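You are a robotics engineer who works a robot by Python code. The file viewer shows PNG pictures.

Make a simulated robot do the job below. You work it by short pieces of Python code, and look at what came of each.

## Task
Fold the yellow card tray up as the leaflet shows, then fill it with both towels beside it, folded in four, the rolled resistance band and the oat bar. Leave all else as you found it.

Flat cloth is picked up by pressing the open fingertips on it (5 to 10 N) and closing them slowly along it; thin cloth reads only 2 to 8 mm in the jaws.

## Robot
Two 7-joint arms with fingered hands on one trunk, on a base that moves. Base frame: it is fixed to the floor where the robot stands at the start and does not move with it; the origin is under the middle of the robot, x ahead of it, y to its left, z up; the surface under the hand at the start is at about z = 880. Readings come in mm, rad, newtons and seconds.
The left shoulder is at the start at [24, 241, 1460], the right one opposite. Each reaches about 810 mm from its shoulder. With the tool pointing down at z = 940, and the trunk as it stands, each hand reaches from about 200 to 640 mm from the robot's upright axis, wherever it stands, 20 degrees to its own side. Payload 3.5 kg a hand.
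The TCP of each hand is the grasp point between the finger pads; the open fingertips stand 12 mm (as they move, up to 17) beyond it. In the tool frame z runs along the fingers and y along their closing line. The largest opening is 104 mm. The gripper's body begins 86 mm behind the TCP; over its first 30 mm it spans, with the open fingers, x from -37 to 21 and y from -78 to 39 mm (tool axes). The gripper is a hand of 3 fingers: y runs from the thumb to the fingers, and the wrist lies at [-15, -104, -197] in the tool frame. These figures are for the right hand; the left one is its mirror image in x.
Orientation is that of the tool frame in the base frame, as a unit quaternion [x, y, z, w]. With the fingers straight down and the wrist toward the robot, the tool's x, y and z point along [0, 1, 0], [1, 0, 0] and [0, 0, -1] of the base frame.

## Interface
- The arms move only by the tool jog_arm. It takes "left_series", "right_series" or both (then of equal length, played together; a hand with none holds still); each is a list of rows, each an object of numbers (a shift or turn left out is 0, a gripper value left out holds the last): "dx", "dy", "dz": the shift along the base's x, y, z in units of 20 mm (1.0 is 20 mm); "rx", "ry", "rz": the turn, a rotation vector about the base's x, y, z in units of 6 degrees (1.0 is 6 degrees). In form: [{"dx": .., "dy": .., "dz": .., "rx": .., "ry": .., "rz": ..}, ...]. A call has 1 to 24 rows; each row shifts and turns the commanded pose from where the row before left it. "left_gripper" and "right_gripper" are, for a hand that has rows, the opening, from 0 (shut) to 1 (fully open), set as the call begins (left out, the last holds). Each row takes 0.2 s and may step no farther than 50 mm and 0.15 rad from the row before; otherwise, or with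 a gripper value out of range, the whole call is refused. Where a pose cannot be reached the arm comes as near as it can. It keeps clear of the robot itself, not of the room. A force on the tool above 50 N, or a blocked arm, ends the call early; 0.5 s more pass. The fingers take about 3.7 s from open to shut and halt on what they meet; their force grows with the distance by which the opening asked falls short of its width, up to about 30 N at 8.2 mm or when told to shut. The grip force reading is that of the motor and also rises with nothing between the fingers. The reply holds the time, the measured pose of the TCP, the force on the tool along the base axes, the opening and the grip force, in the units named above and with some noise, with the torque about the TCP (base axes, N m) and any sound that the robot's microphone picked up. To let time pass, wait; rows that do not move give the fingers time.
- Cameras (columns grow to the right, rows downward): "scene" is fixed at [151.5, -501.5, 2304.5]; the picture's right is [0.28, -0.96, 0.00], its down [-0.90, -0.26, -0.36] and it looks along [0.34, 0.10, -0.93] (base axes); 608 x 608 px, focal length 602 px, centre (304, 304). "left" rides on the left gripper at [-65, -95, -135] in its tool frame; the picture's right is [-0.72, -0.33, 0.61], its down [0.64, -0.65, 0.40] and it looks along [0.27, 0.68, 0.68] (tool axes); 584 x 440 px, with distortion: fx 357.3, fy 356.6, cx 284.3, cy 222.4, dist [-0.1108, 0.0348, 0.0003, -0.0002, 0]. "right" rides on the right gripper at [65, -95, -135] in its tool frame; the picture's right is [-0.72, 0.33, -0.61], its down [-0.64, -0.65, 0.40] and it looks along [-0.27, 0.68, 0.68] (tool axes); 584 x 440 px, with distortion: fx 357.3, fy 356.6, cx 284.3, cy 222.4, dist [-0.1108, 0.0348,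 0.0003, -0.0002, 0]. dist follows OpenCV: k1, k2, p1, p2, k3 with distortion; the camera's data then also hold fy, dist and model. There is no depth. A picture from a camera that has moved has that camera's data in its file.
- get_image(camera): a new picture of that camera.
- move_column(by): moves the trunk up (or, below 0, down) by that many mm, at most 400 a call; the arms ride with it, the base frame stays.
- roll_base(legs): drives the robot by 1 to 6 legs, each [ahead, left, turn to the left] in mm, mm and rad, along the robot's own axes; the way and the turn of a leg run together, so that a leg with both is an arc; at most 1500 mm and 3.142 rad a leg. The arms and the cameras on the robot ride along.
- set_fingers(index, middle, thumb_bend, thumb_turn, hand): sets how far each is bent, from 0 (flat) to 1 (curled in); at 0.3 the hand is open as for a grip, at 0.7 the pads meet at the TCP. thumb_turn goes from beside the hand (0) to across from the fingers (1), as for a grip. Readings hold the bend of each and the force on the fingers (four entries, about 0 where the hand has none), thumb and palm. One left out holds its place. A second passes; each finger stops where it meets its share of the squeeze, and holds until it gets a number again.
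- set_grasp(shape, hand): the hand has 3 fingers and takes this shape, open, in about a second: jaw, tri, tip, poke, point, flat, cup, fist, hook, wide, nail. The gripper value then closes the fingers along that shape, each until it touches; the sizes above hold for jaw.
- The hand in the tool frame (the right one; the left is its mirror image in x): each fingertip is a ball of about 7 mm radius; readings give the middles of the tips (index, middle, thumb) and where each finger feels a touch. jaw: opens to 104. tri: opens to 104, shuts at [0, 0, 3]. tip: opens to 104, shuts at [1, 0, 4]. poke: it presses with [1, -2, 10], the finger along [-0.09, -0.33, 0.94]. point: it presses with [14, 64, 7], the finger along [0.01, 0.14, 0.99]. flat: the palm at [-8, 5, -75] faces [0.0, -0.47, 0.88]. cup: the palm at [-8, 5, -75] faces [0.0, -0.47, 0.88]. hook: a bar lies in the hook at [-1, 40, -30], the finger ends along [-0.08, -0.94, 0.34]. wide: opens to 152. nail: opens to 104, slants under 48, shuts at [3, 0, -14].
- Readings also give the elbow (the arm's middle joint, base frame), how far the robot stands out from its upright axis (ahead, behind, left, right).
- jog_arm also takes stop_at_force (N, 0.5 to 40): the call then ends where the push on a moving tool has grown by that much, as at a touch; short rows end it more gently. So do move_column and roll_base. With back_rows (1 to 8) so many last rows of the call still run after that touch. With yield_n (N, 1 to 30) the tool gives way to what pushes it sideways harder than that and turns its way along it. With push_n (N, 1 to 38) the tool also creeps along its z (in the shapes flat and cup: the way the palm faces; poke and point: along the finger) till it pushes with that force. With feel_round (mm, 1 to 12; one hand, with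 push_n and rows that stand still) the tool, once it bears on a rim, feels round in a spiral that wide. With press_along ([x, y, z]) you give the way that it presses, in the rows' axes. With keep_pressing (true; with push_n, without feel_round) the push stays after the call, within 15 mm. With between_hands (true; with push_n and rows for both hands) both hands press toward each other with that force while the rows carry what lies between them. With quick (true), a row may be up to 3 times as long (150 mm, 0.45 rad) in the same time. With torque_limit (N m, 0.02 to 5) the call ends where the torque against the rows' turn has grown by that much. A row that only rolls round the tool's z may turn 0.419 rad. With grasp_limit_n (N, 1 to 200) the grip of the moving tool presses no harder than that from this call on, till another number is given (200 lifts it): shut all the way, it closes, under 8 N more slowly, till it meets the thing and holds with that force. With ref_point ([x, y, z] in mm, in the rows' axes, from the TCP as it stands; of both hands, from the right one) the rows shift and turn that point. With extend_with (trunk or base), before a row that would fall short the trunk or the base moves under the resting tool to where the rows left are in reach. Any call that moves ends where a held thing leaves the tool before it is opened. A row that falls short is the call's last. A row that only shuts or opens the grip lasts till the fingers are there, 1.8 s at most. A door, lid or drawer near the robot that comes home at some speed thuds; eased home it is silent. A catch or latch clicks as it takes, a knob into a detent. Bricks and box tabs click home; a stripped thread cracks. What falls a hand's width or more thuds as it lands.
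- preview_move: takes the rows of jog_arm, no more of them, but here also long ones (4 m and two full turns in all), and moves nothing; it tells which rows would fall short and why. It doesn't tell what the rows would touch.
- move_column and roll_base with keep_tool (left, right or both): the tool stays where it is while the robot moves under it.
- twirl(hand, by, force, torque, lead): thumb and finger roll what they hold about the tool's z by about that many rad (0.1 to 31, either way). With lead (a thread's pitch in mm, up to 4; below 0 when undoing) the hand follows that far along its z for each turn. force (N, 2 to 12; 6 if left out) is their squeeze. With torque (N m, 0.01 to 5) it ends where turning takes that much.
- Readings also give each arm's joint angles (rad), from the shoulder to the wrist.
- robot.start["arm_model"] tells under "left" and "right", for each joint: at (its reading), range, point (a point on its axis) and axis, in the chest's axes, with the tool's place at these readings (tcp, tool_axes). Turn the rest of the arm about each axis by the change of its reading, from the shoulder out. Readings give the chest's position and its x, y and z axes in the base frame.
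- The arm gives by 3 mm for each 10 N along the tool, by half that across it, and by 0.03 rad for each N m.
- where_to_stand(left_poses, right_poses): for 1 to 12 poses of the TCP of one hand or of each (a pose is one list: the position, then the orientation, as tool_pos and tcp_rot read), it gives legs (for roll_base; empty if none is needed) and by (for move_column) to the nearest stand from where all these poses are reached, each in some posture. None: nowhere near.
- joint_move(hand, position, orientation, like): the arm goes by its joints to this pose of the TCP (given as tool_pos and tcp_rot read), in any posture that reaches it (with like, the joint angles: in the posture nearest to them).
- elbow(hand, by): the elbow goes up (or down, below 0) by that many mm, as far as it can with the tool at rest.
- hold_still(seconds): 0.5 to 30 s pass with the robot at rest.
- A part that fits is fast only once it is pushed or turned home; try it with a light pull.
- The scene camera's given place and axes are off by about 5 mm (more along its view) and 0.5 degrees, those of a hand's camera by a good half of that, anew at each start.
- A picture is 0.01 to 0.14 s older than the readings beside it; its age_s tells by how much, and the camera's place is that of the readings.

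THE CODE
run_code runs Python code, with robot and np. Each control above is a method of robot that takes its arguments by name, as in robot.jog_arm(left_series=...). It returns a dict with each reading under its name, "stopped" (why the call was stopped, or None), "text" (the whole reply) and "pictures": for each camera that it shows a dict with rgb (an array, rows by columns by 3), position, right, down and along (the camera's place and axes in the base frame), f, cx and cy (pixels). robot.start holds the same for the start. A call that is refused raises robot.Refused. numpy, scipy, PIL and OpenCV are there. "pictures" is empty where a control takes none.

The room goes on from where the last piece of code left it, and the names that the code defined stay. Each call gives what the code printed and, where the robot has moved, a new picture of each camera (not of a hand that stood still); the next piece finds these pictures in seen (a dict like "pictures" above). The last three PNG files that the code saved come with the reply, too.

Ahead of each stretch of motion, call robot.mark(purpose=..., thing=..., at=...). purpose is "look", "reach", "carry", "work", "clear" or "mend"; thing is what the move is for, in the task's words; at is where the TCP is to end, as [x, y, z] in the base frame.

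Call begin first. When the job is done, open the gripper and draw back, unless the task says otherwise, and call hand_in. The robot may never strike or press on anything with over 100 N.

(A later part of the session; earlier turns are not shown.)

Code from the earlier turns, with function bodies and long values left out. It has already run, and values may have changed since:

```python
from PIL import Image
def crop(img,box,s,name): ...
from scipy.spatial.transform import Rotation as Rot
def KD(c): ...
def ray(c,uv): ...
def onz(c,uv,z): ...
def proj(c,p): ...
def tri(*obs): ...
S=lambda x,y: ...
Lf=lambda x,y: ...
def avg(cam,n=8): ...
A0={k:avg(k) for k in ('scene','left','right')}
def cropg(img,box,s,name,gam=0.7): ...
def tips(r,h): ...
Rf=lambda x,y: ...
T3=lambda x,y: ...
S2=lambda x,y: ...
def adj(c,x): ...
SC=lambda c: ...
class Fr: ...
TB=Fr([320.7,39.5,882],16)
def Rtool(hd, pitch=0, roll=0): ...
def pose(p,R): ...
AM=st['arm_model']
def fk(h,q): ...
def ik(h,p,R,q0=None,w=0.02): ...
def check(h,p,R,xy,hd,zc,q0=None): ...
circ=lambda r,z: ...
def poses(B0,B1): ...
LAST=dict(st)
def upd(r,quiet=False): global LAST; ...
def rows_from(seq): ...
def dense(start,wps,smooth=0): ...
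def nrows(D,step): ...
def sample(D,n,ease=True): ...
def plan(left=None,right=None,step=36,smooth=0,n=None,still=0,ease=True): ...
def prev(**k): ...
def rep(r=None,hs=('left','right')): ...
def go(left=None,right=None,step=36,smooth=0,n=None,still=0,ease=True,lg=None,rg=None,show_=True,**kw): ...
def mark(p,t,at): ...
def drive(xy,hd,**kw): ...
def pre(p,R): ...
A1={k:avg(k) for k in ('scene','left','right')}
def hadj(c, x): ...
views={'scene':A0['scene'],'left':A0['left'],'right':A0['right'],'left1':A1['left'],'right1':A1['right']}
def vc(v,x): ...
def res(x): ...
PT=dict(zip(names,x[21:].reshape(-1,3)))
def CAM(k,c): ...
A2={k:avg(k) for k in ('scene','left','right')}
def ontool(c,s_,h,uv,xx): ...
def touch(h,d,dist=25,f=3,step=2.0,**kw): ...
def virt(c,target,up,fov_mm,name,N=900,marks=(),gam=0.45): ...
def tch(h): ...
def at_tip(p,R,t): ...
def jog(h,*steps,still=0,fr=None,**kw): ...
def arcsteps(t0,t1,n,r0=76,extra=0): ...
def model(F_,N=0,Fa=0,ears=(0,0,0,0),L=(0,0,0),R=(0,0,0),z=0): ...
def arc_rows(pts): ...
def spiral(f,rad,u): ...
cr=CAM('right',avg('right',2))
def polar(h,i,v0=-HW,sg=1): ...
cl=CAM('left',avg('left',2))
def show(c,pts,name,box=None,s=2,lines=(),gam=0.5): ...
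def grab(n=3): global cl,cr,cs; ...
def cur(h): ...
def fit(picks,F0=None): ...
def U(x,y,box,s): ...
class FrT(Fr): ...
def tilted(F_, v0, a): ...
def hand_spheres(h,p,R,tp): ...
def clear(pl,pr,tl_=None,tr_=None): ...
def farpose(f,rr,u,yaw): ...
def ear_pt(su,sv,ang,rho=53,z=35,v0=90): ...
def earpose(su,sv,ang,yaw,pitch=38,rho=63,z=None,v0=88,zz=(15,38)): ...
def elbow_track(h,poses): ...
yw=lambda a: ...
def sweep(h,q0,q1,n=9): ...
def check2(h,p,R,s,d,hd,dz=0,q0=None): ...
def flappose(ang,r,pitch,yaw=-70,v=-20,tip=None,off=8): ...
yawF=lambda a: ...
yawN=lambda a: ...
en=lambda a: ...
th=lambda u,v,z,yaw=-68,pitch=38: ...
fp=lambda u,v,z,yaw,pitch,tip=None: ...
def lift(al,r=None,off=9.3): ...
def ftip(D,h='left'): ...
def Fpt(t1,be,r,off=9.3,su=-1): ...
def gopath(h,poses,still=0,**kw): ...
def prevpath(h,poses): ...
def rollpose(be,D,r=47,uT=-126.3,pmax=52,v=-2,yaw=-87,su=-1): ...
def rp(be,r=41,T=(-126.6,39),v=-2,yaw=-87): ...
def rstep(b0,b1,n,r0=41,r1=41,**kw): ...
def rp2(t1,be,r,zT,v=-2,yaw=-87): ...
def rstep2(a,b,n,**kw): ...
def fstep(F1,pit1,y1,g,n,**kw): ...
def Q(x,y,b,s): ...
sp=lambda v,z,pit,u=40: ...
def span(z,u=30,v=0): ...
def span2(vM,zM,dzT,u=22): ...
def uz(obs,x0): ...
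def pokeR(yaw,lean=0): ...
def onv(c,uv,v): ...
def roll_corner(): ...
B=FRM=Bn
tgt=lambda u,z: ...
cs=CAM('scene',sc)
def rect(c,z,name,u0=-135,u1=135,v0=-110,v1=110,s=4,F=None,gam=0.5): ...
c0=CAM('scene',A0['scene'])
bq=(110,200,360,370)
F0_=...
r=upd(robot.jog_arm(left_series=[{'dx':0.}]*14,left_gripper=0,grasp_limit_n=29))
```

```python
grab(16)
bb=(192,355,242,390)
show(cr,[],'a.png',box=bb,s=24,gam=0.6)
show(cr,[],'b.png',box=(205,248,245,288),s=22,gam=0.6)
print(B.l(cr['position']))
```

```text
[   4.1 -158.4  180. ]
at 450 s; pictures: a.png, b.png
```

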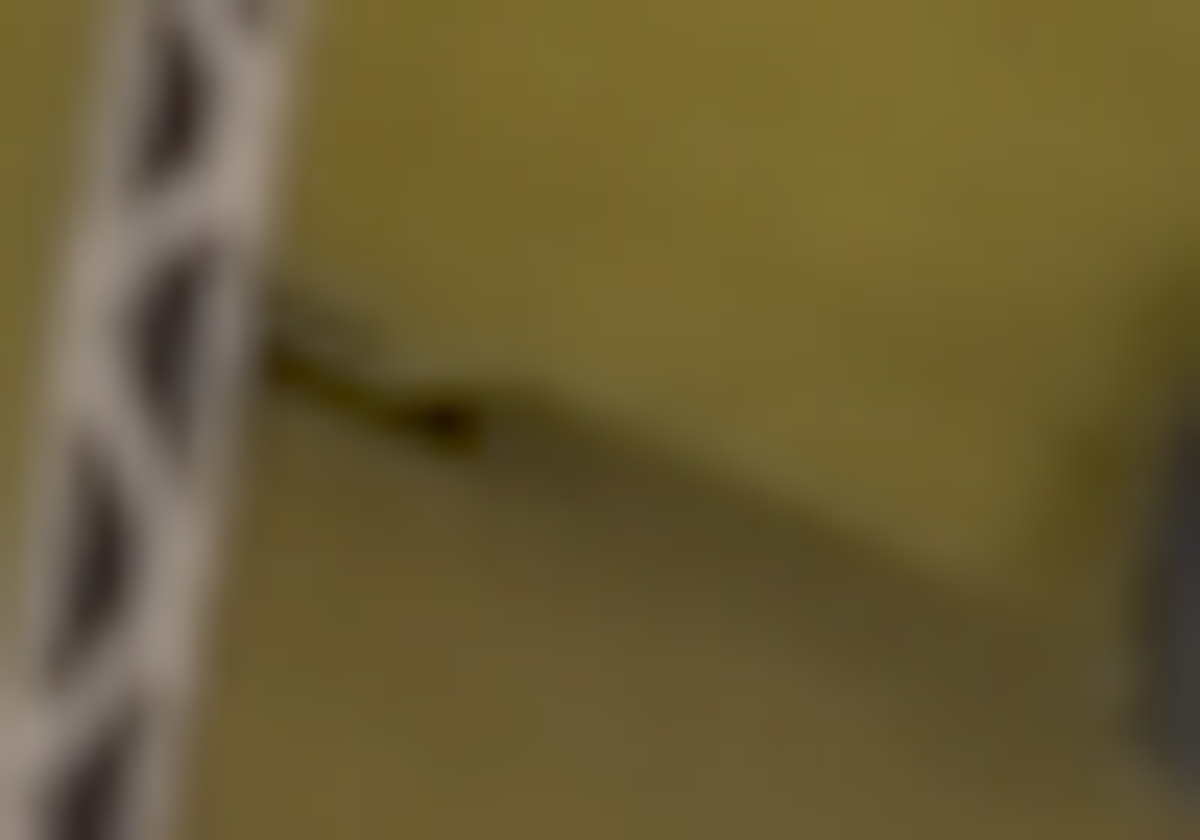

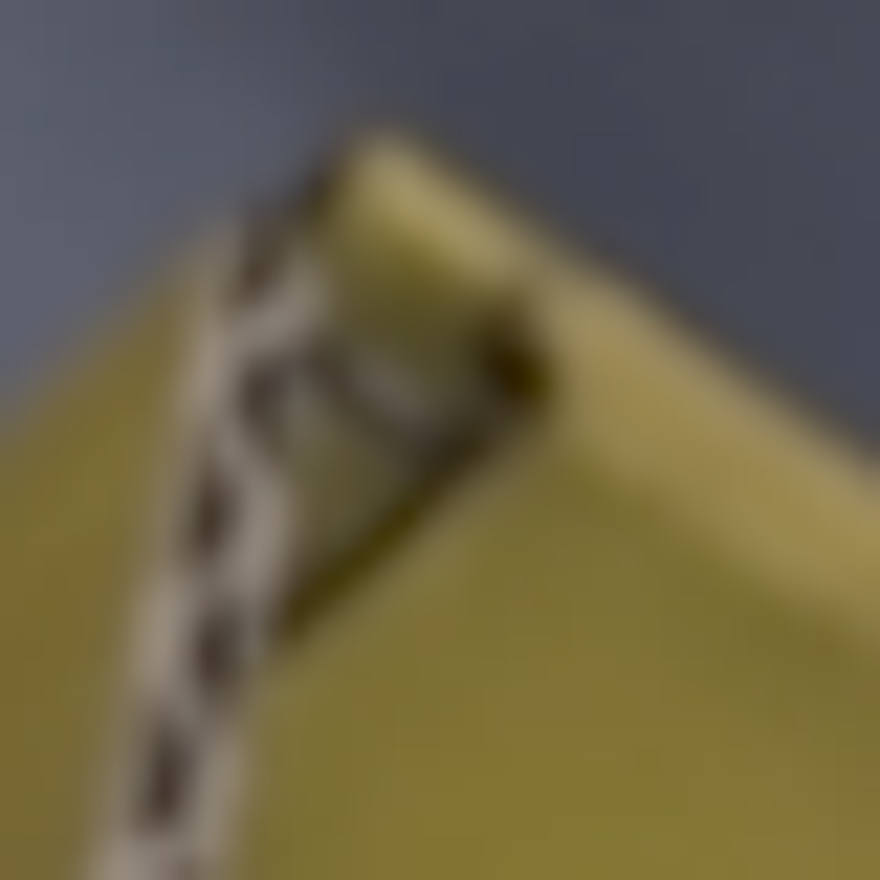

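```python
bl=(280,40,400,160); br=(170,250,430,440)
xa,e=tri((cl,Q(605,258,bl,8)),(cr,Q(540,385,(205,248),22))); print('apex near',B.l(xa),e)
xo,e=tri((cl,Q(805,300,bl,8)),(cr,Q(380,130,(205,248),22))); print('outer top near',B.l(xo),e)
print('far outer corner',B.l(onz(cr,Q(1180,655,br,5),882+78.3)))
print(B.l(onz(cr,Q(460,165,br,5),882+78.5)))
pL,RL=cur('left'); piv=pL+RL@np.array([2,7,2.5])
def rollL(a): 
    Rr=Rot.from_rotvec(B.v*np.radians(a)).as_matrix(); return (piv+Rr@(pL-piv),Rr@RL)
prev(left=[rollL(8),rollL(16)])
print(clear(rollL(0),cur('right'),LAST['left_fingertips'],LAST['right_fingertips']),clear(rollL(16),cur('right'),LAST['left_fingertips'],LAST['right_fingertips']))
```

```text
apex near [-115.5  -80.7   81.3] [0.4 0.4]
outer top near [-123.9  -83.8   78.4] [0.9 0.9]
far outer corner [-106.7   86.5   78.3]
[-120.1  -55.8   78.5]
preview 3 every row is in reach
left fingertips at the last pose, as now bent (base frame): [[614.0, -35.0, 898.0], [631.0, -30.0, 897.0], [615.0, -17.0, 904.0]]
(np.float64(11.3), 0, 9) (np.float64(9.3), 5, 9)
at 450 s; pictures: scene
```

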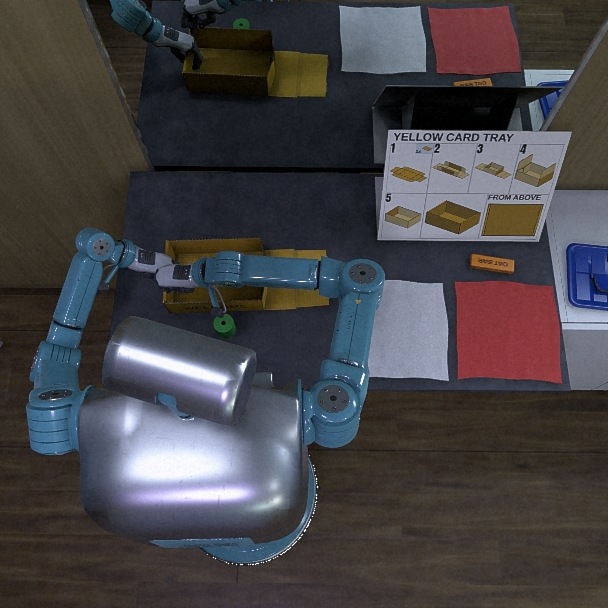

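```python
p,R=cur('right')
r=gopath('right',[(p+[0,0,4],R),(p+[0,0,4.5]-4*B.u,R),(p+[0,0,1.5]-4*B.u,R)],still=1)
r=upd(robot.jog_arm(right_series=[{'dx':0.}]*10,push_n=18,press_along=[0,0,-1],keep_pressing=True)); rep(r); tch('right')
r=gopath('left',[rollL(a) for a in (1.5,3,5,7,9)],still=2); rep(r,['right'])
grab(3); show(cl,[],'b.png',s=2); show(cr,[],'a.png',box=(170,250,430,440),s=5)
```

```text
> right joints allow a turn about the tool's z of: [1.92, -0.175]
right t 450.4 pos [-111.1  -55.    91.1] F [-0.3  0.3  1.5] gap 0.0 grip 0.0 ff [0.1, 0.0, 0.0, 0.0, 0.0, 0.1] elb [591.9 154.1 256. ]
[] [[2.7, 0.4, 3.4], [-8.4, -4.2, -46.9], [6.4, -3.7, -40.9]] 
[[-113.3  -57.1   87.9]
 [ -90.5  -53.9  134.2]
 [ -96.6  -67.2  128.1]]
  > right joints allow a turn about the tool's z of: [1.92, -0.175]
left t 452.9 pos [-121.6   -2.8   20.5] F [-1.6  2.2 -0.1] gap 8.1 grip 29.2 ff [17.4, 7.8, 0.0, 0.0, 26.6, 0.0] elb [-69.1  22.2 126. ]
right t 452.9 pos [-112.3  -55.9   89.4] F [ 2.3 -2.9 18.2] gap 0.0 grip 0.1 ff [18.0, 0.0, 0.0, 0.1, 0.1, 0.0] elb [592.6 152.9 253. ]
['right_touch: [[0.4, 2.9, 10.4], -, -]'] [[2.1, 1.0, 3.4], [-8.4, -4.2, -46.9], [6.4, -3.7, -40.9]] 
[[-114.8  -57.3   86.5]
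 [ -91.1  -54.9  132.3]
 [ -97.3  -68.3  126.2]]
  > left joints allow a turn about the tool's z of: [2.443, -1.222]
left t 454.8 pos [-120.5   -3.1   21.5] F [-1.1 -2.1  0.5] gap 8.4 grip 29.4 ff [19.1, 7.5, 0.0, 0.0, 27.0, 0.1] elb [-63.4  38.3 135. ]
['left_touch: [[-3.5, 11.7, 3.7], [11.0, 12.3, 3.8], [-0.3, 1.6, 0.8]]'] [[-3.0, 14.8, 4.0], [11.2, 16.0, 4.2], [0.3, -3.0, 0.5]] 
[[-106.1   -7.    16.6]
 [-104.2    7.1   16.1]
 [-123.5   -2.7   21.2]]
  > left joints allow a turn about the tool's z of: [2.443, -1.222]
right t 454.8 pos [-111.9  -55.3   89.5] F [ 1.9 -0.5 17.9] gap 0.0 grip 0.1 ff [17.9, 0.1, 0.0, 0.0, 0.0, 0.1] elb [592.6 152.9 253. ]
at 455 s; pictures: scene, right, left, b.png, a.png
```

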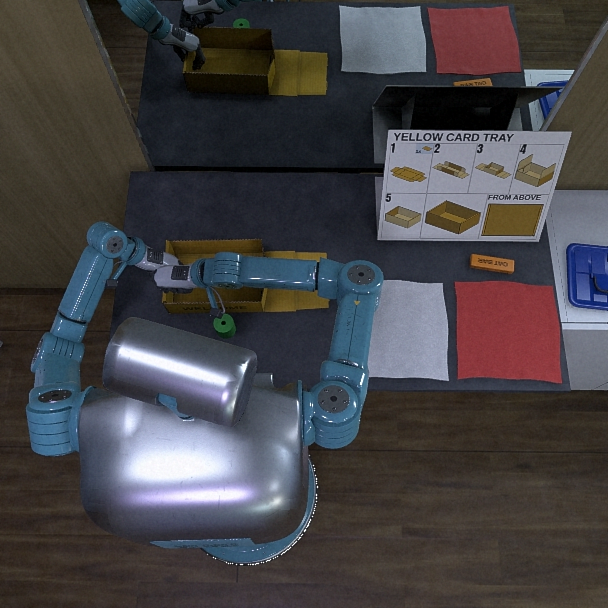

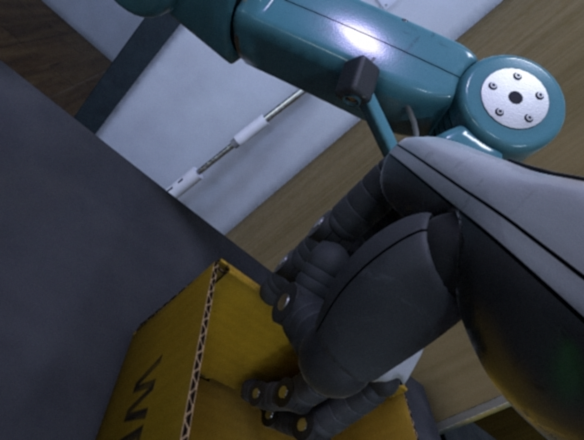

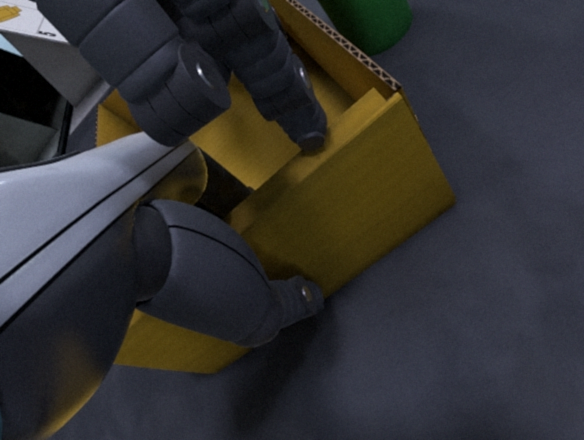

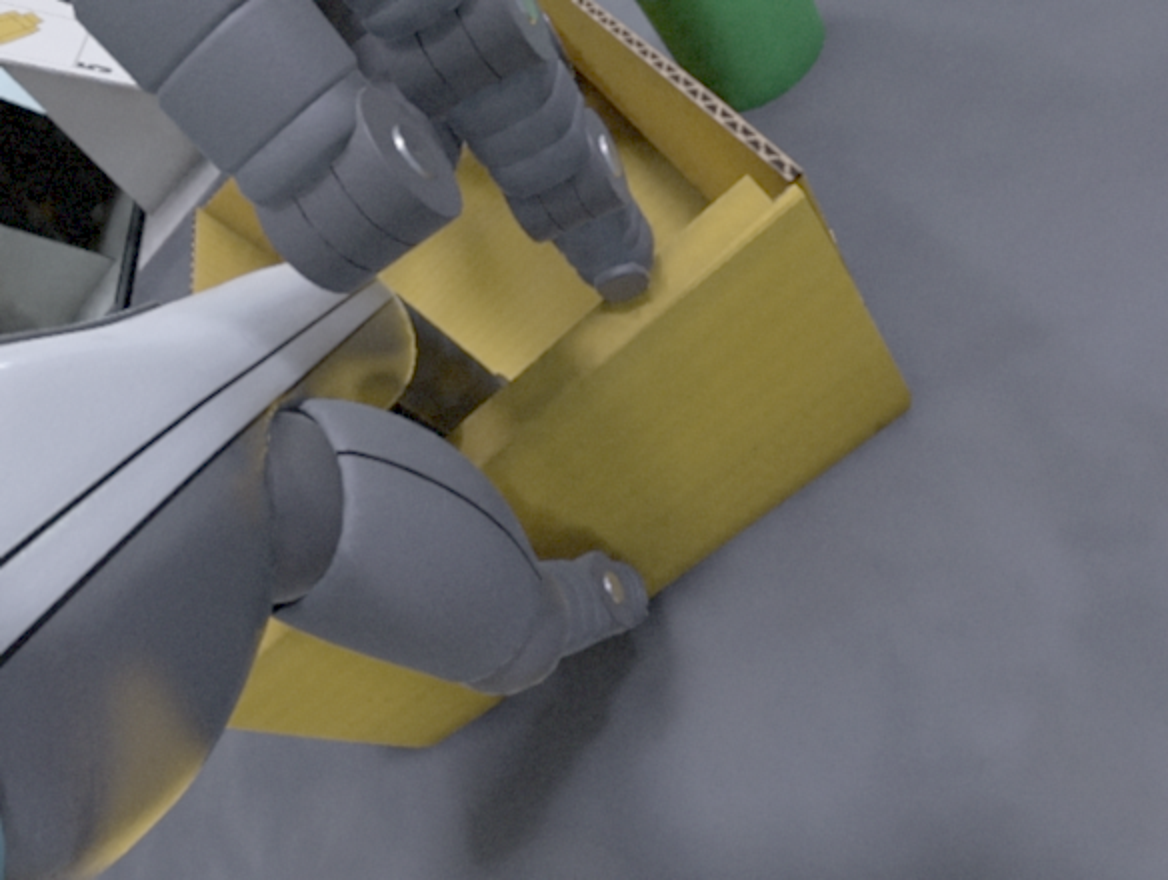

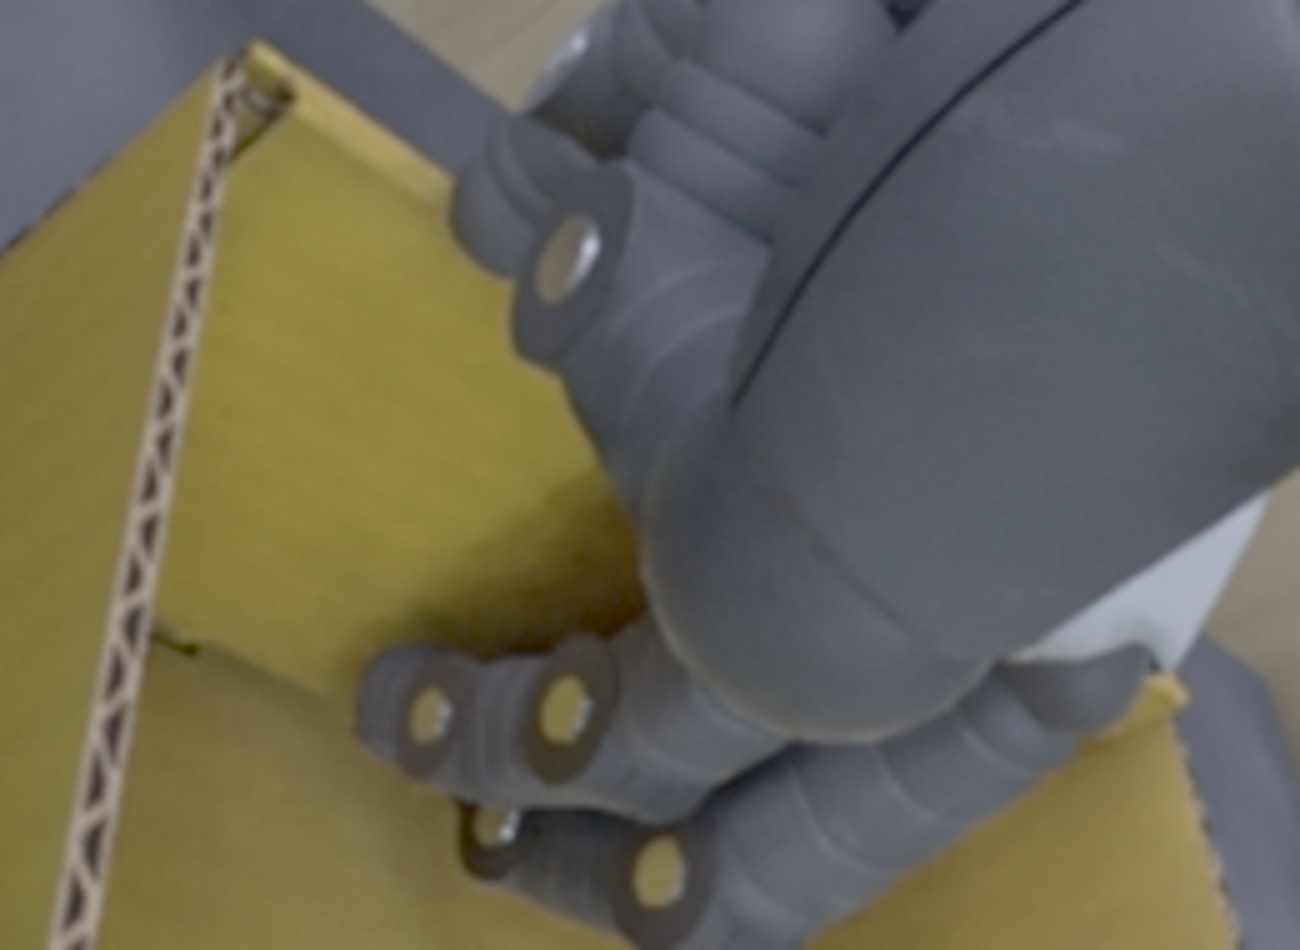

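```python
def tabzoom(n='a.png'):
    grab(10); im=cr['rgb']; q=proj(cr,B.w(-112,-27,0))[0]; x,y=int(q[0]),int(q[1]); show(cr,[],n,box=(x-18,y-18,x+32,y+17),s=20,gam=0.6)
tabzoom('b.png')
r=upd(robot.jog_arm(right_series=[{'dx':0.}]*10,push_n=34,press_along=[0,0,-1],keep_pressing=True)); rep(r); tch('right')
tabzoom('a.png')
```

```text
> right joints allow a turn about the tool's z of: [1.92, -0.175]
left t 456.9 pos [-120.6   -3.1   21.3] F [-1.3 -0.8  0.7] gap 8.4 grip 28.8 ff [17.8, 6.8, 0.1, 0.0, 25.5, 0.1] elb [-63.4  38.3 135. ]
right t 456.9 pos [-112.7  -55.    88. ] F [ 2.4 -0.2 34.7] gap 0.0 grip 0.2 ff [37.2, 0.0, 0.1, 0.1, 0.1, 0.1] elb [593.3 151.6 250. ]
['right_touch: [[4.0, 2.3, 9.1], -, -]'] [[2.1, -0.9, 3.2], [-8.4, -4.2, -46.9], [6.4, -3.7, -40.9]] 
[[-113.6  -56.8   84.6]
 [ -90.8  -54.3  130.5]
 [ -97.1  -67.6  124.4]]
at 457 s; pictures: scene, b.png, a.png
```

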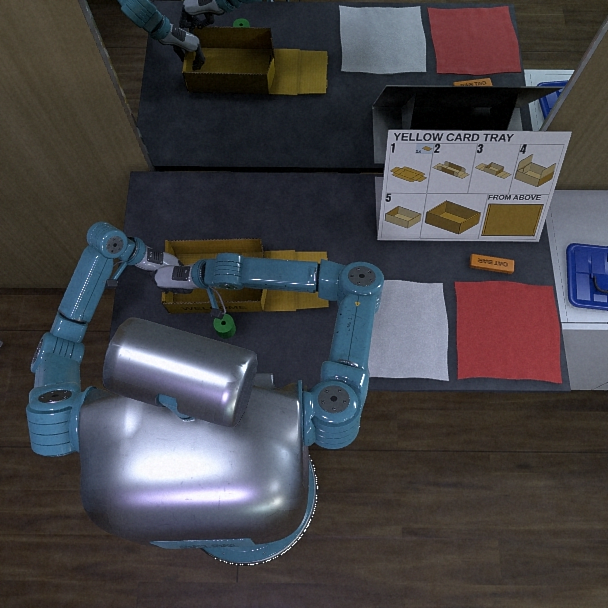

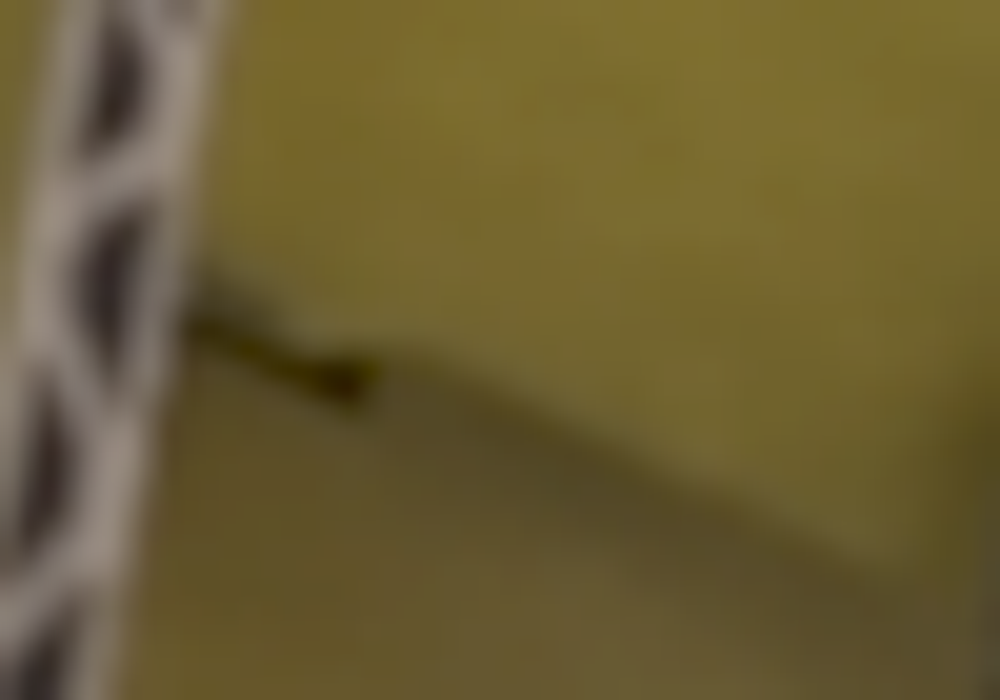

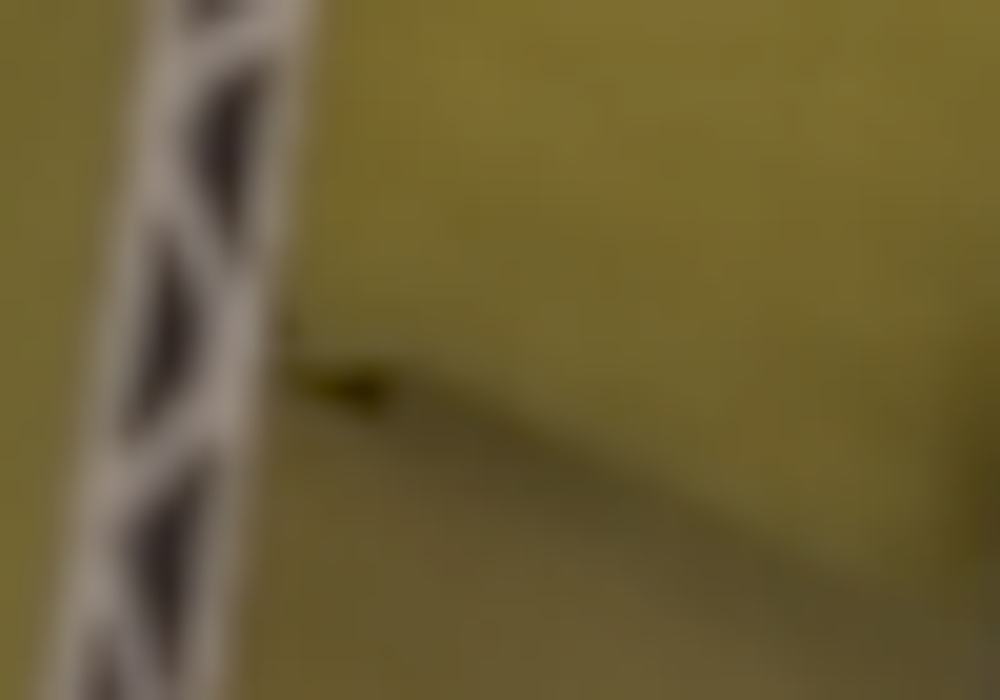

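```python
print(LAST['left_ft_torque'],np.array(LAST['left_ft_torque'])@B.M)
r=upd(robot.jog_arm(left_series=[{'dx':0.}]*8,left_gripper=0,grasp_limit_n=2.5)); rep(r); tch('left'); tch('right')
print(np.array(LAST['left_ft_torque'])@B.M)
tabzoom('a.png'); show(cl,[],'b.png',box=(300,50,420,170),s=8)
```

```text
[-0.1, -0.04, -0.02] [-0.  -0.1 -0. ]
  > left joints allow a turn about the tool's z of: [2.443, -1.571]
  > heard: click, click
left t 459.0 pos [-122.1   -2.9   21.9] F [-3.8  1.5  0.3] gap 10.4 grip 2.6 ff [0.9, 0.0, 0.0, 0.0, 4.3, 0.1] elb [-63.4  38.3 135. ]
right t 459.0 pos [-116.9  -58.2   83.7] F [-2.8 -4.7 31.4] gap 0.0 grip 0.1 ff [33.5, 0.1, 0.1, 0.0, 0.0, 0.0] elb [591.8 150.  246. ]
['left_touch: [[-6.1, 9.0, 6.2], -, [0.2, -2.1, 0.3]]'] [[-6.3, 14.9, 4.0], [11.3, 17.0, 4.1], [0.9, -8.1, 1.8]] 
[[-107.8  -10.    17. ]
 [-104.9    7.5   16.5]
 [-130.2   -1.6   20.7]]
['right_touch: [[0.7, 15.6, 12.4], -, -]'] [[0.5, 12.0, 6.0], [-8.4, -4.2, -46.9], [6.4, -3.7, -40.9]] 
[[-130.   -55.3   82.6]
 [ -94.6  -57.4  126. ]
 [-100.9  -70.8  119.9]]
[-0.  -0.2  0. ]
at 459 s; pictures: scene, right, a.png, b.png
```

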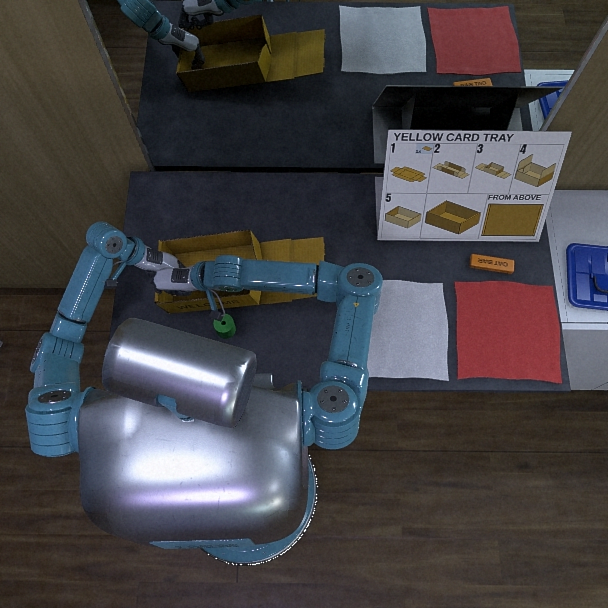

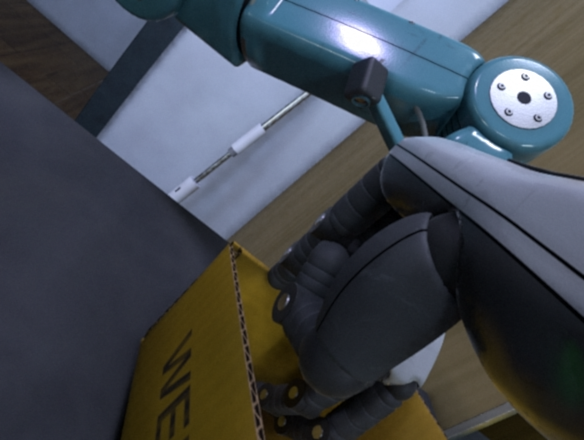

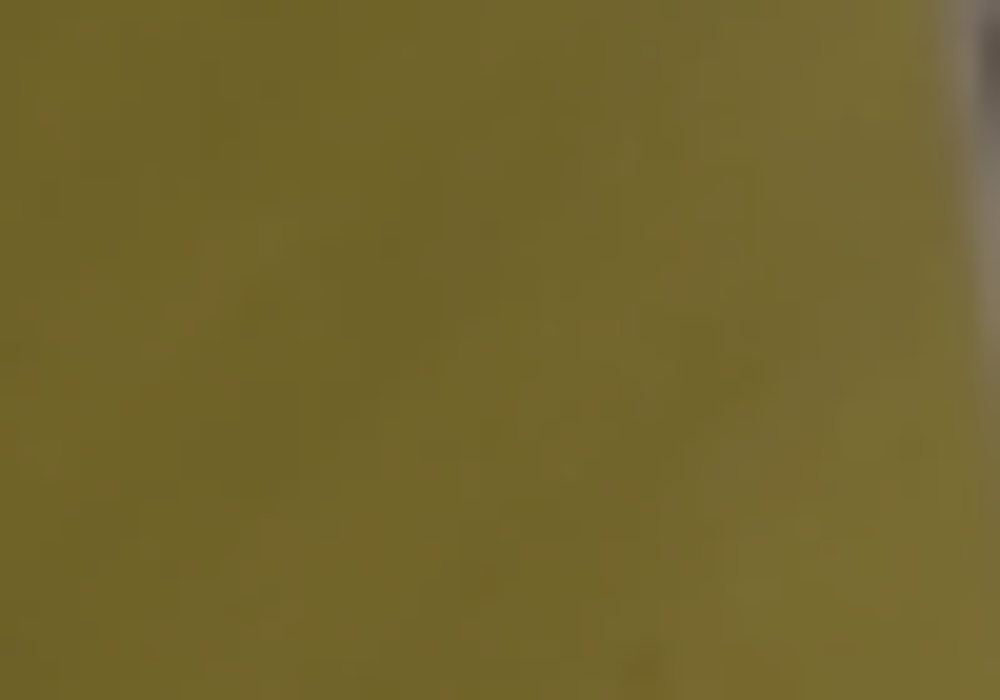

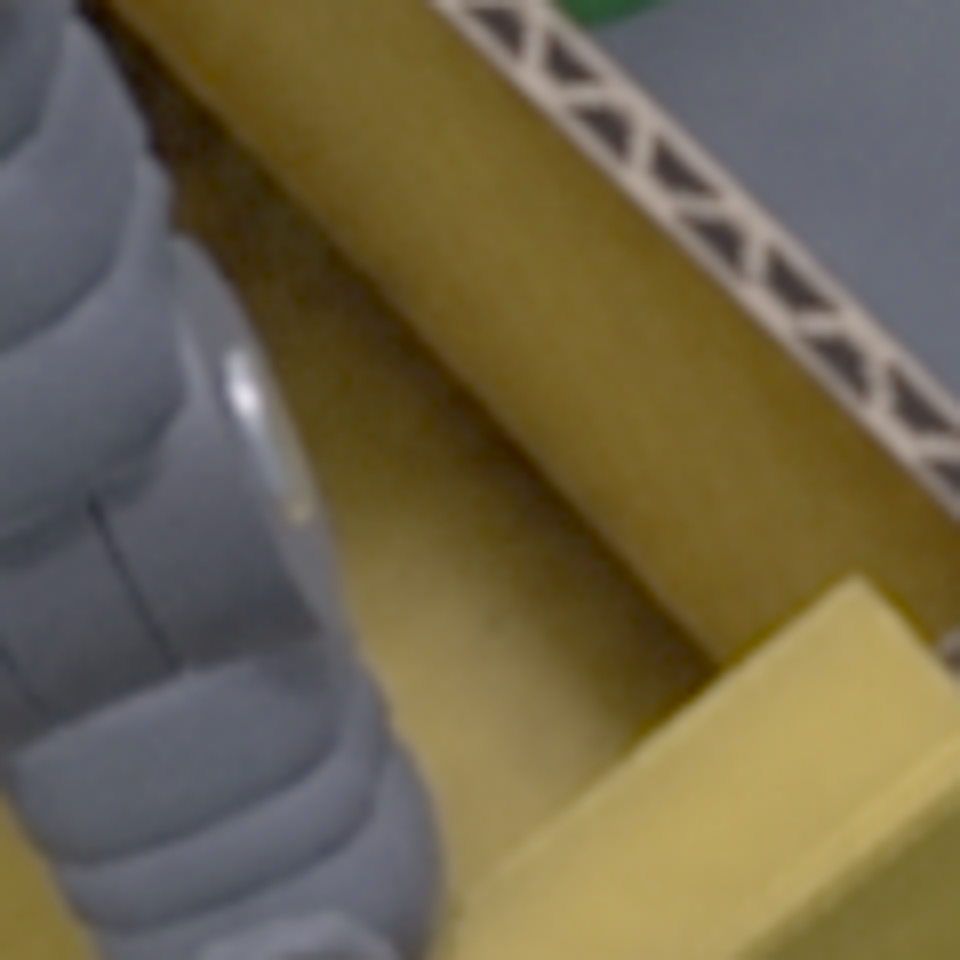

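```python
r=upd(robot.jog_arm(right_series=[{'dx':0.}]*6,push_n=9,press_along=[0,0,-1])); rep(r); tch('right')
r=upd(robot.jog_arm(left_series=[{'dx':0.}]*7,left_gripper=0,grasp_limit_n=20)); rep(r); tch('left')
grab(4); show(cl,[],'b.png',s=2); show(cs,[],'a.png',box=(140,210,350,345),s=5); show(cs,[],'c.png',box=(160,5,345,110),s=6)
```

```text
> right joints allow a turn about the tool's z of: [1.92, -0.175]
left t 460.7 pos [-121.3   -1.4   21.8] F [-0.9  0.1  0.3] gap 11.5 grip 2.8 ff [1.0, 0.4, 0.0, 0.1, 1.9, 0.0] elb [-63.4  38.3 135. ]
right t 460.7 pos [-111.1  -55.    83.3] F [-0.2  0.5  1.3] gap 0.0 grip 0.0 ff [0.4, 0.0, 0.1, 0.0, 0.1, 0.1] elb [591.4 152.2 251. ]
['right_touch: [[5.7, 1.9, 7.2], -, -]'] [[2.3, -3.2, 1.4], [-8.4, -4.2, -46.9], [5.5, -3.5, -40.7]] 
[[-109.2  -57.8   80.8]
 [ -90.4  -53.9  126.4]
 [ -96.7  -66.3  120.2]]
  > left joints allow a turn about the tool's z of: [2.443, -1.222]
left t 462.4 pos [-121.3   -1.5   21.3] F [-1.4  0.5  0.6] gap 9.8 grip 19.7 ff [10.2, 5.6, 0.1, 0.1, 17.1, 0.0] elb [-63.4  38.3 135. ]
right t 462.4 pos [-111.2  -54.9   83.4] F [0.5 0.2 2. ] gap 0.0 grip 0.0 ff [1.2, 0.1, 0.1, 0.0, 0.1, 0.1] elb [591.4 152.2 251. ]
['left_touch: [[-4.6, 9.0, 4.0], [12.3, 11.9, 4.3], [1.1, 0.4, 1.3]]'] [[-5.2, 14.2, 4.3], [11.3, 17.0, 4.1], [0.4, -3.9, 1.6]] 
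[[-107.7   -7.5   16.1]
 [-104.     8.8   15.9]
 [-125.3   -0.9   20. ]]
at 462 s; pictures: scene, right, b.png, a.png, c.png
```

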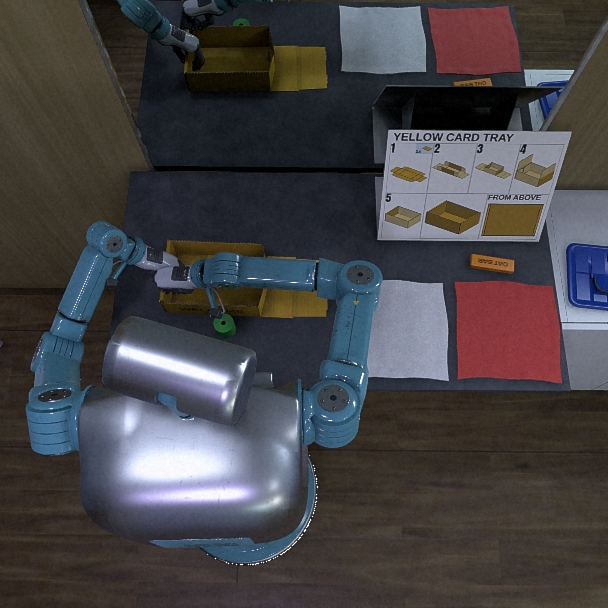

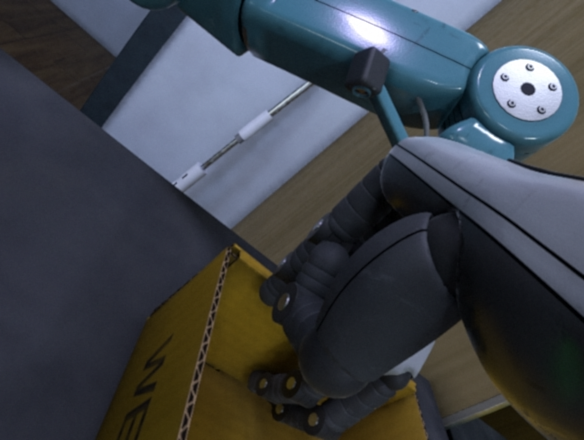

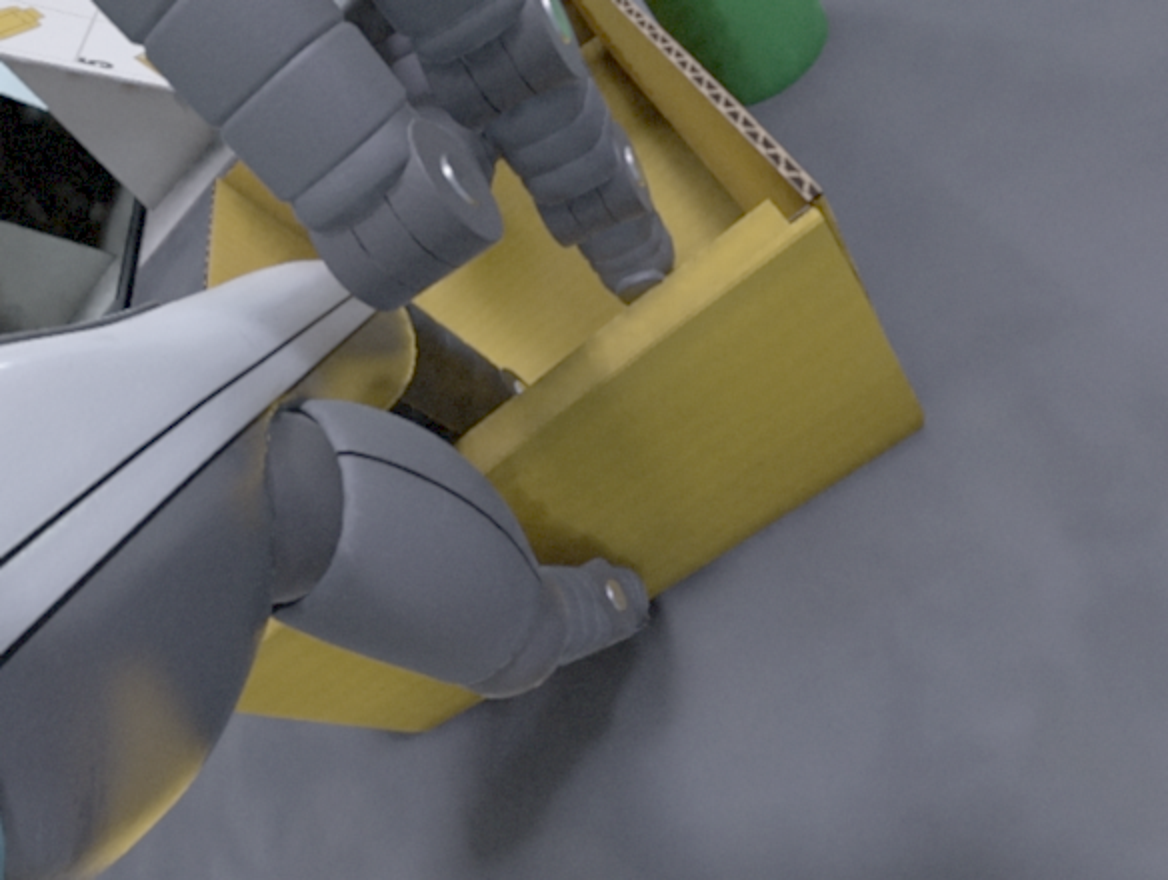

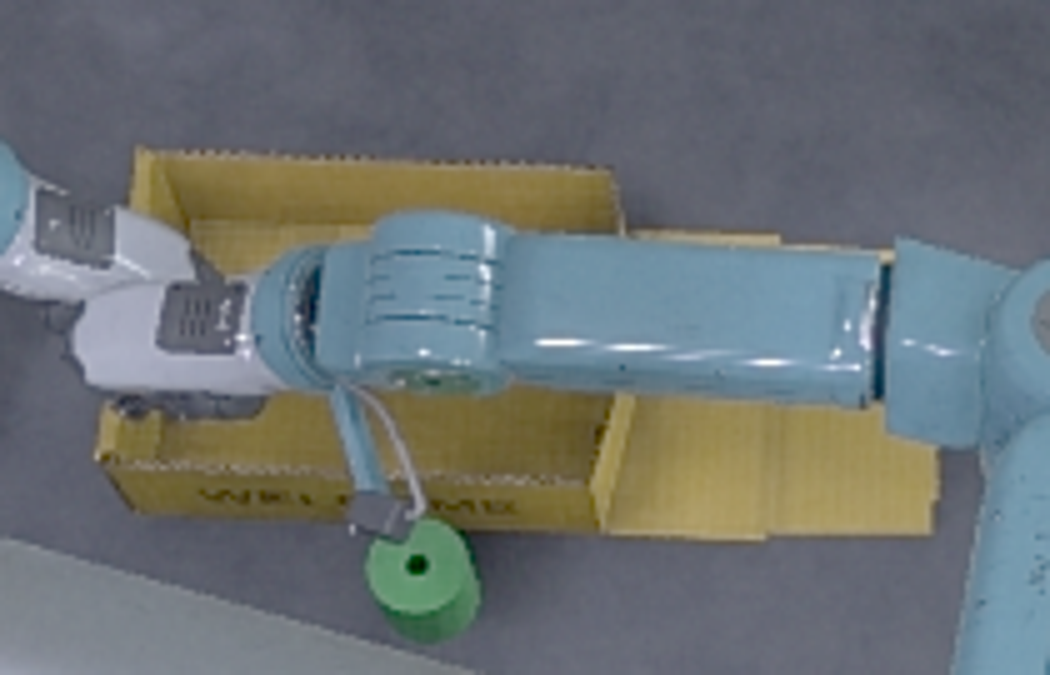

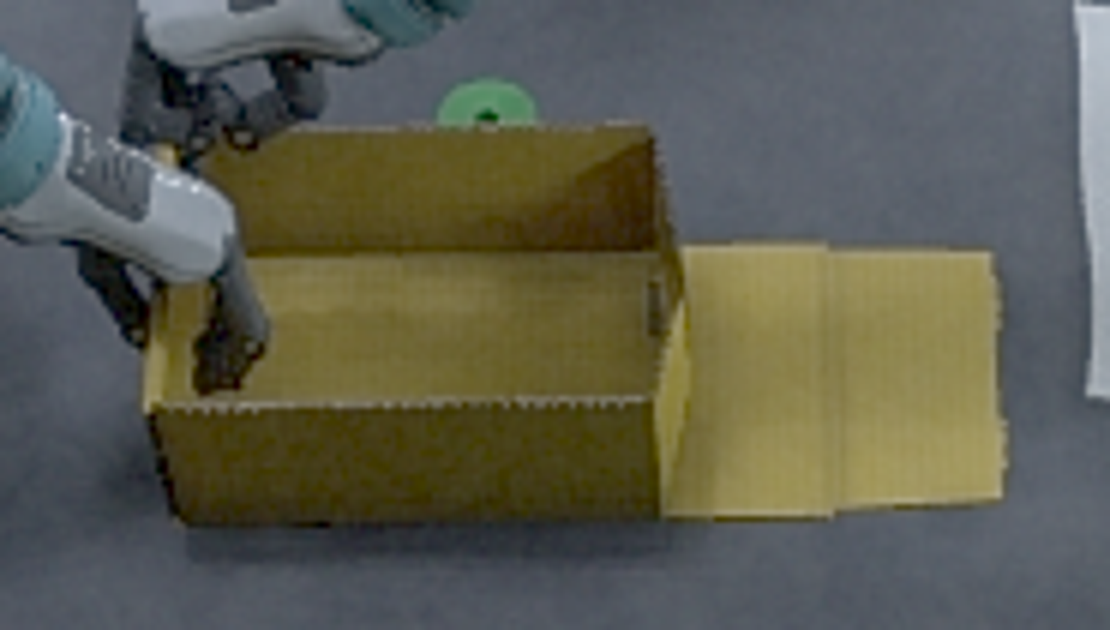

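```python
b0=(0,0,584,440); b2=(140,210,350,345)
EO,RO,IN=78.4,6.1,77.4
Bn=fit([(cl,(-118.3,-84,-1.2),Q(923,424,b0,2),1),(cl,(-118.3,84,-1.2),Q(420,733,b0,2),1),(cl,(-118.3,-84.2,78.3),Q(822,216,b0,2),0.5),
 (cs,(117.2+161.9,-76.5,0),Q(931,533,b2,5),1.5),(cs,(117.2+78.4,84.2,0),Q(780,235,b2,5),1.5),(cs,(117.2+78.4,-84.2,0),Q(766,540,b2,5),1.5),(cs,(-117.2,84.2,78.3),Q(140,147,b2,5),1.5)])
B=FRM=Bn; HL=117.2
print(B.l(PT['band top'])); tch('left'); tch('right')
```

```text
fit [256.3 267.1   0. ] 13.6 res [ 1.   0.1  1.2 -0.2 -1.9 -0.4 -0.3 -0.1 -0.7 -0.5 -1.2  0.2  1.3 -1.6]
[  32.5 -120.9   50.4]
['left_touch: [[-4.6, 9.0, 4.0], [12.3, 11.9, 4.3], [1.1, 0.4, 1.3]]'] [[-5.2, 14.2, 4.3], [11.3, 17.0, 4.1], [0.4, -3.9, 1.6]] 
[[-105.7   -7.7   16.1]
 [-104.6    9.    15.9]
 [-124.1   -3.9   20. ]]
['right_touch: [[4.8, 5.1, 7.6], -, -]'] [[1.9, 0.0, 3.6], [-8.4, -4.2, -46.9], [6.3, -2.9, -41.1]] 
[[-103.2  -56.7   79.9]
 [ -81.6  -50.8  126.5]
 [ -86.3  -64.8  120.8]]
at 462 s; pictures: none, as the robot has not moved
```

```python
def jt(D,h='right'): return ftip(D,h)
def rp(u,v,z,yaw,pitch,D): return at_tip(B.w(u,v,z),Rtool(B.hd+yaw,pitch),jt(D))
p,R=cur('right')
W1=[(p+B.u*6+[0,0,18],R),(p+B.u*40+[0,0,65],R)]
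W2=[rp(120,-25,185,80,30,118),rp(270,-12,160,76,45,118),rp(296,-10,116,75,50,118)]
def track(h,poses,n=4):
    q=np.array(LAST[h+'_joint angles']); C=np.array(LAST['chest axes']).T; o=np.array(LAST['chest position']); pp=cur(h)
    from scipy.spatial.transform import Slerp
    for (p,R) in poses:
        sl=Slerp([0,1],Rot.from_matrix([pp[1],R]))
        for t in np.linspace(0,1,n+1)[1:]:
            q,e,a,pts=ik(h,C.T@(pp[0]+(p-pp[0])*t-o),C.T@sl(t).as_matrix(),q,0.005)
        print(B.l(p),'q',q.round(2),'err',round(e,1),round(a,1),'elb',TB.l(C@pts[3]+o),'wr',TB.l(C@pts[5]+o)); pp=(p,R)
np.set_printoptions(precision=2,suppress=True)
track('right',W1+W2+[rp(244,-8,113,76,50,118),rp(195,-6,117,80,50,118),rp(126,-3,130,85,48,102),rp(60,0,91,88,28,78),rp(75,0,35,88,12,53),rp(101,0,18,88,3,24)])
prev(right=W1+W2)
pL,RL=cur('left'); P0=B.w(-118.3,0,-2.3)
def tiltL(a):
    Rr=Rot.from_rotvec(-B.v*np.radians(a)).as_matrix(); return (P0+Rr@(pL-P0),Rr@RL)
track('left',[tiltL(12),tiltL(25),tiltL(35)]); prev(left=[tiltL(12),tiltL(25),tiltL(35)])
print(np.array(AM['right']['range']).T)
```

```text
[-95.81 -55.08 101.4 ] q [ 1.35  0.36 -1.53  1.84  1.08 -0.6   0.15] err 0.0 0.0 elb [598.26 154.06 260.66] wr [322.26 199.61 252.8 ]
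[-61.81 -55.08 148.4 ] q [ 1.44  0.48 -1.49  1.97  1.21 -0.65  0.14] err 0.0 0.0 elb [632.03 151.73 290.24] wr [356.23 198.19 299.8 ]
[171.29 -36.99 158.1 ] q [ 1.06  1.24 -1.13  2.08  2.24 -0.62 -1.02] err 0.0 0.0 elb [800.94 -10.38 293.78] wr [613.94 197.12 276.67]
[311.84 -25.42 120.4 ] q [ 0.18  1.29 -0.37  1.68  2.81 -1.03 -1.78] err 0.0 0.0 elb [813.32 -83.26 263.85] wr [775.85 182.89 185.95]
[334.1  -23.21  72.73] q [ 0.17  1.14 -0.39  1.45  2.81 -1.19 -1.91] err 0.0 0.0 elb [795.96 -81.5  221.33] wr [802.03 179.04 119.43]
[282.33 -20.54  69.73] q [ 0.22  1.09 -0.44  1.56  2.74 -1.06 -1.86] err 0.0 0.0 elb [787.21 -74.7  207.08] wr [751.27 187.6  116.43]
[234.11 -15.84  73.73] q [ 0.34  1.01 -0.54  1.6   2.64 -1.02 -1.78] err 0.0 0.0 elb [772.64 -52.89 191.91] wr [706.05 209.34 120.44]
[162.25  -9.08  94.36] q [ 0.54  0.91 -0.69  1.68  2.48 -0.92 -1.59] err 0.0 0.0 elb [751.32 -13.7  183.48] wr [634.76 238.32 148.66]
[96.17 -4.16 76.18] q [ 0.91  0.82 -1.03  1.76  1.98 -0.79 -1.06] err 0.0 0.0 elb [725.27  52.17 208.93] wr [537.78 259.79 201.28]
[101.64  -3.83  33.4 ] q [ 1.04  0.76 -1.21  1.75  1.67 -0.86 -0.77] err 0.0 0.0 elb [710.21  77.27 222.66] wr [501.74 263.09 204.63]
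[113.08  -3.32  21.37] q [ 1.11  0.73 -1.28  1.74  1.55 -0.95 -0.64] err 0.0 0.0 elb [702.04  90.03 232.16] wr [484.73 265.31 212.9 ]
preview 17 every row is in reach
right fingertips at the last pose, as now bent (base frame): [[703.0, -462.0, 952.0], [713.0, -503.0, 982.0], [698.0, -497.0, 978.0]]
[-124.94   -3.85   20.42] q [ 0.63  0.41 -0.36  1.57  1.3  -1.6  -1.03] err 0.0 0.0 elb [-70.27  21.97 125.8 ] wr [ -0.82 282.56 200.41]
[-129.88   -3.85   18.34] q [ 0.58  0.4  -0.24  1.45  1.47 -1.58 -1.2 ] err 0.0 0.0 elb [-69.38   9.71 117.17] wr [-42.8  284.31 163.9 ]
[-133.29   -3.85   16.01] q [ 0.56  0.38 -0.16  1.32  1.6  -1.6  -1.34] err 0.0 0.0 elb [-64.24   6.17 112.54] wr [-68.87 285.4  129.9 ]
preview 7 every row is in reach
left fingertips at the last pose, as now bent (base frame): [[613.0, -20.0, 902.0], [629.0, -18.0, 903.0], [613.0, -3.0, 894.0]]
[[-1.15 -0.4  -2.57  0.03 -2.86 -2.01 -3.  ]
 [ 2.97  2.57  2.57  2.51  2.86  2.01  3.  ]]
at 462 s; pictures: scene
```

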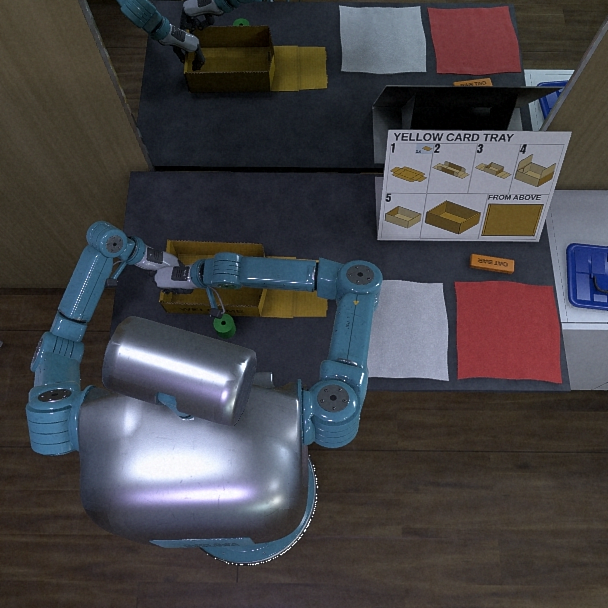

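```python
mark('reach','yellow card tray: right end flap',W2[-1][0])
r=go(right=W1+W2,smooth=3)
r=upd(robot.set_grasp(shape='jaw',hand='right')); rep(r); tch('right')
mark('work','yellow card tray: tip it so the right flap lifts',tiltL(22)[0])
r=go(left=[tiltL(a) for a in (5,10,15,20,23)],n=10,still=1,lg=0,grasp_limit_n=26); tch('left')
grab(3); show(cr,[],'a.png',s=2); show(cs,[],'b.png',box=(140,200,400,345),s=5); show(cl,[],'c.png',s=2)
```

```text
> right joints allow a turn about the tool's z of: [1.396, -1.745]
right t 466.3 pos [335.04 -23.66  72.  ] F [-1.08  1.5   2.9 ] gap 0.0 grip 0.1 ff [0.0, 0.0, 0.1, 0.0, 0.0, 0.1] elb [791.68 -85.22 211.  ]
left t 467.2 pos [-119.88   -3.9    21.3 ] F [-0.26 -0.24  0.5 ] gap 10.1 grip 20.2 ff [11.6, 6.2, 0.0, 0.0, 17.7, 0.1] elb [-63.41  38.26 135.  ]
right t 467.2 pos [334.55 -23.54  72.4 ] F [-0.98  1.47  3.1 ] gap 93.5 grip 0.1 ff [0.0, 0.0, 0.1, 0.1, 0.0, 0.0] elb [791.78 -85.25 212.  ]
[] [[4.7, 57.1, 2.9], [-10.9, 52.9, 3.7], [0.5, -55.8, 2.8]] 
[[295.62 -18.24 114.2 ]
 [301.63  -3.68 110.52]
 [367.13 -32.53  27.91]]
  > left joints allow a turn about the tool's z of: [2.094, -2.443]
left t 469.8 pos [-129.05   -3.53   18.2 ] F [-0.58  0.14 -0.6 ] gap 9.2 grip 26.3 ff [17.0, 8.3, 0.0, 0.0, 25.2, 0.0] elb [-71.13  11.35 119.  ]
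['left_touch: [[-6.3, 12.1, 3.9], [10.8, 12.8, 4.3], [-0.4, 2.7, 0.6]]'] [[-5.5, 15.6, 3.9], [11.4, 18.0, 3.5], [0.2, -1.4, -0.4]] 
[[-112.6    -7.46   19.89]
 [-112.02    9.61   20.11]
 [-130.52   -3.47   18.11]]
at 470 s; pictures: scene, right, left, a.png, b.png, c.png
```

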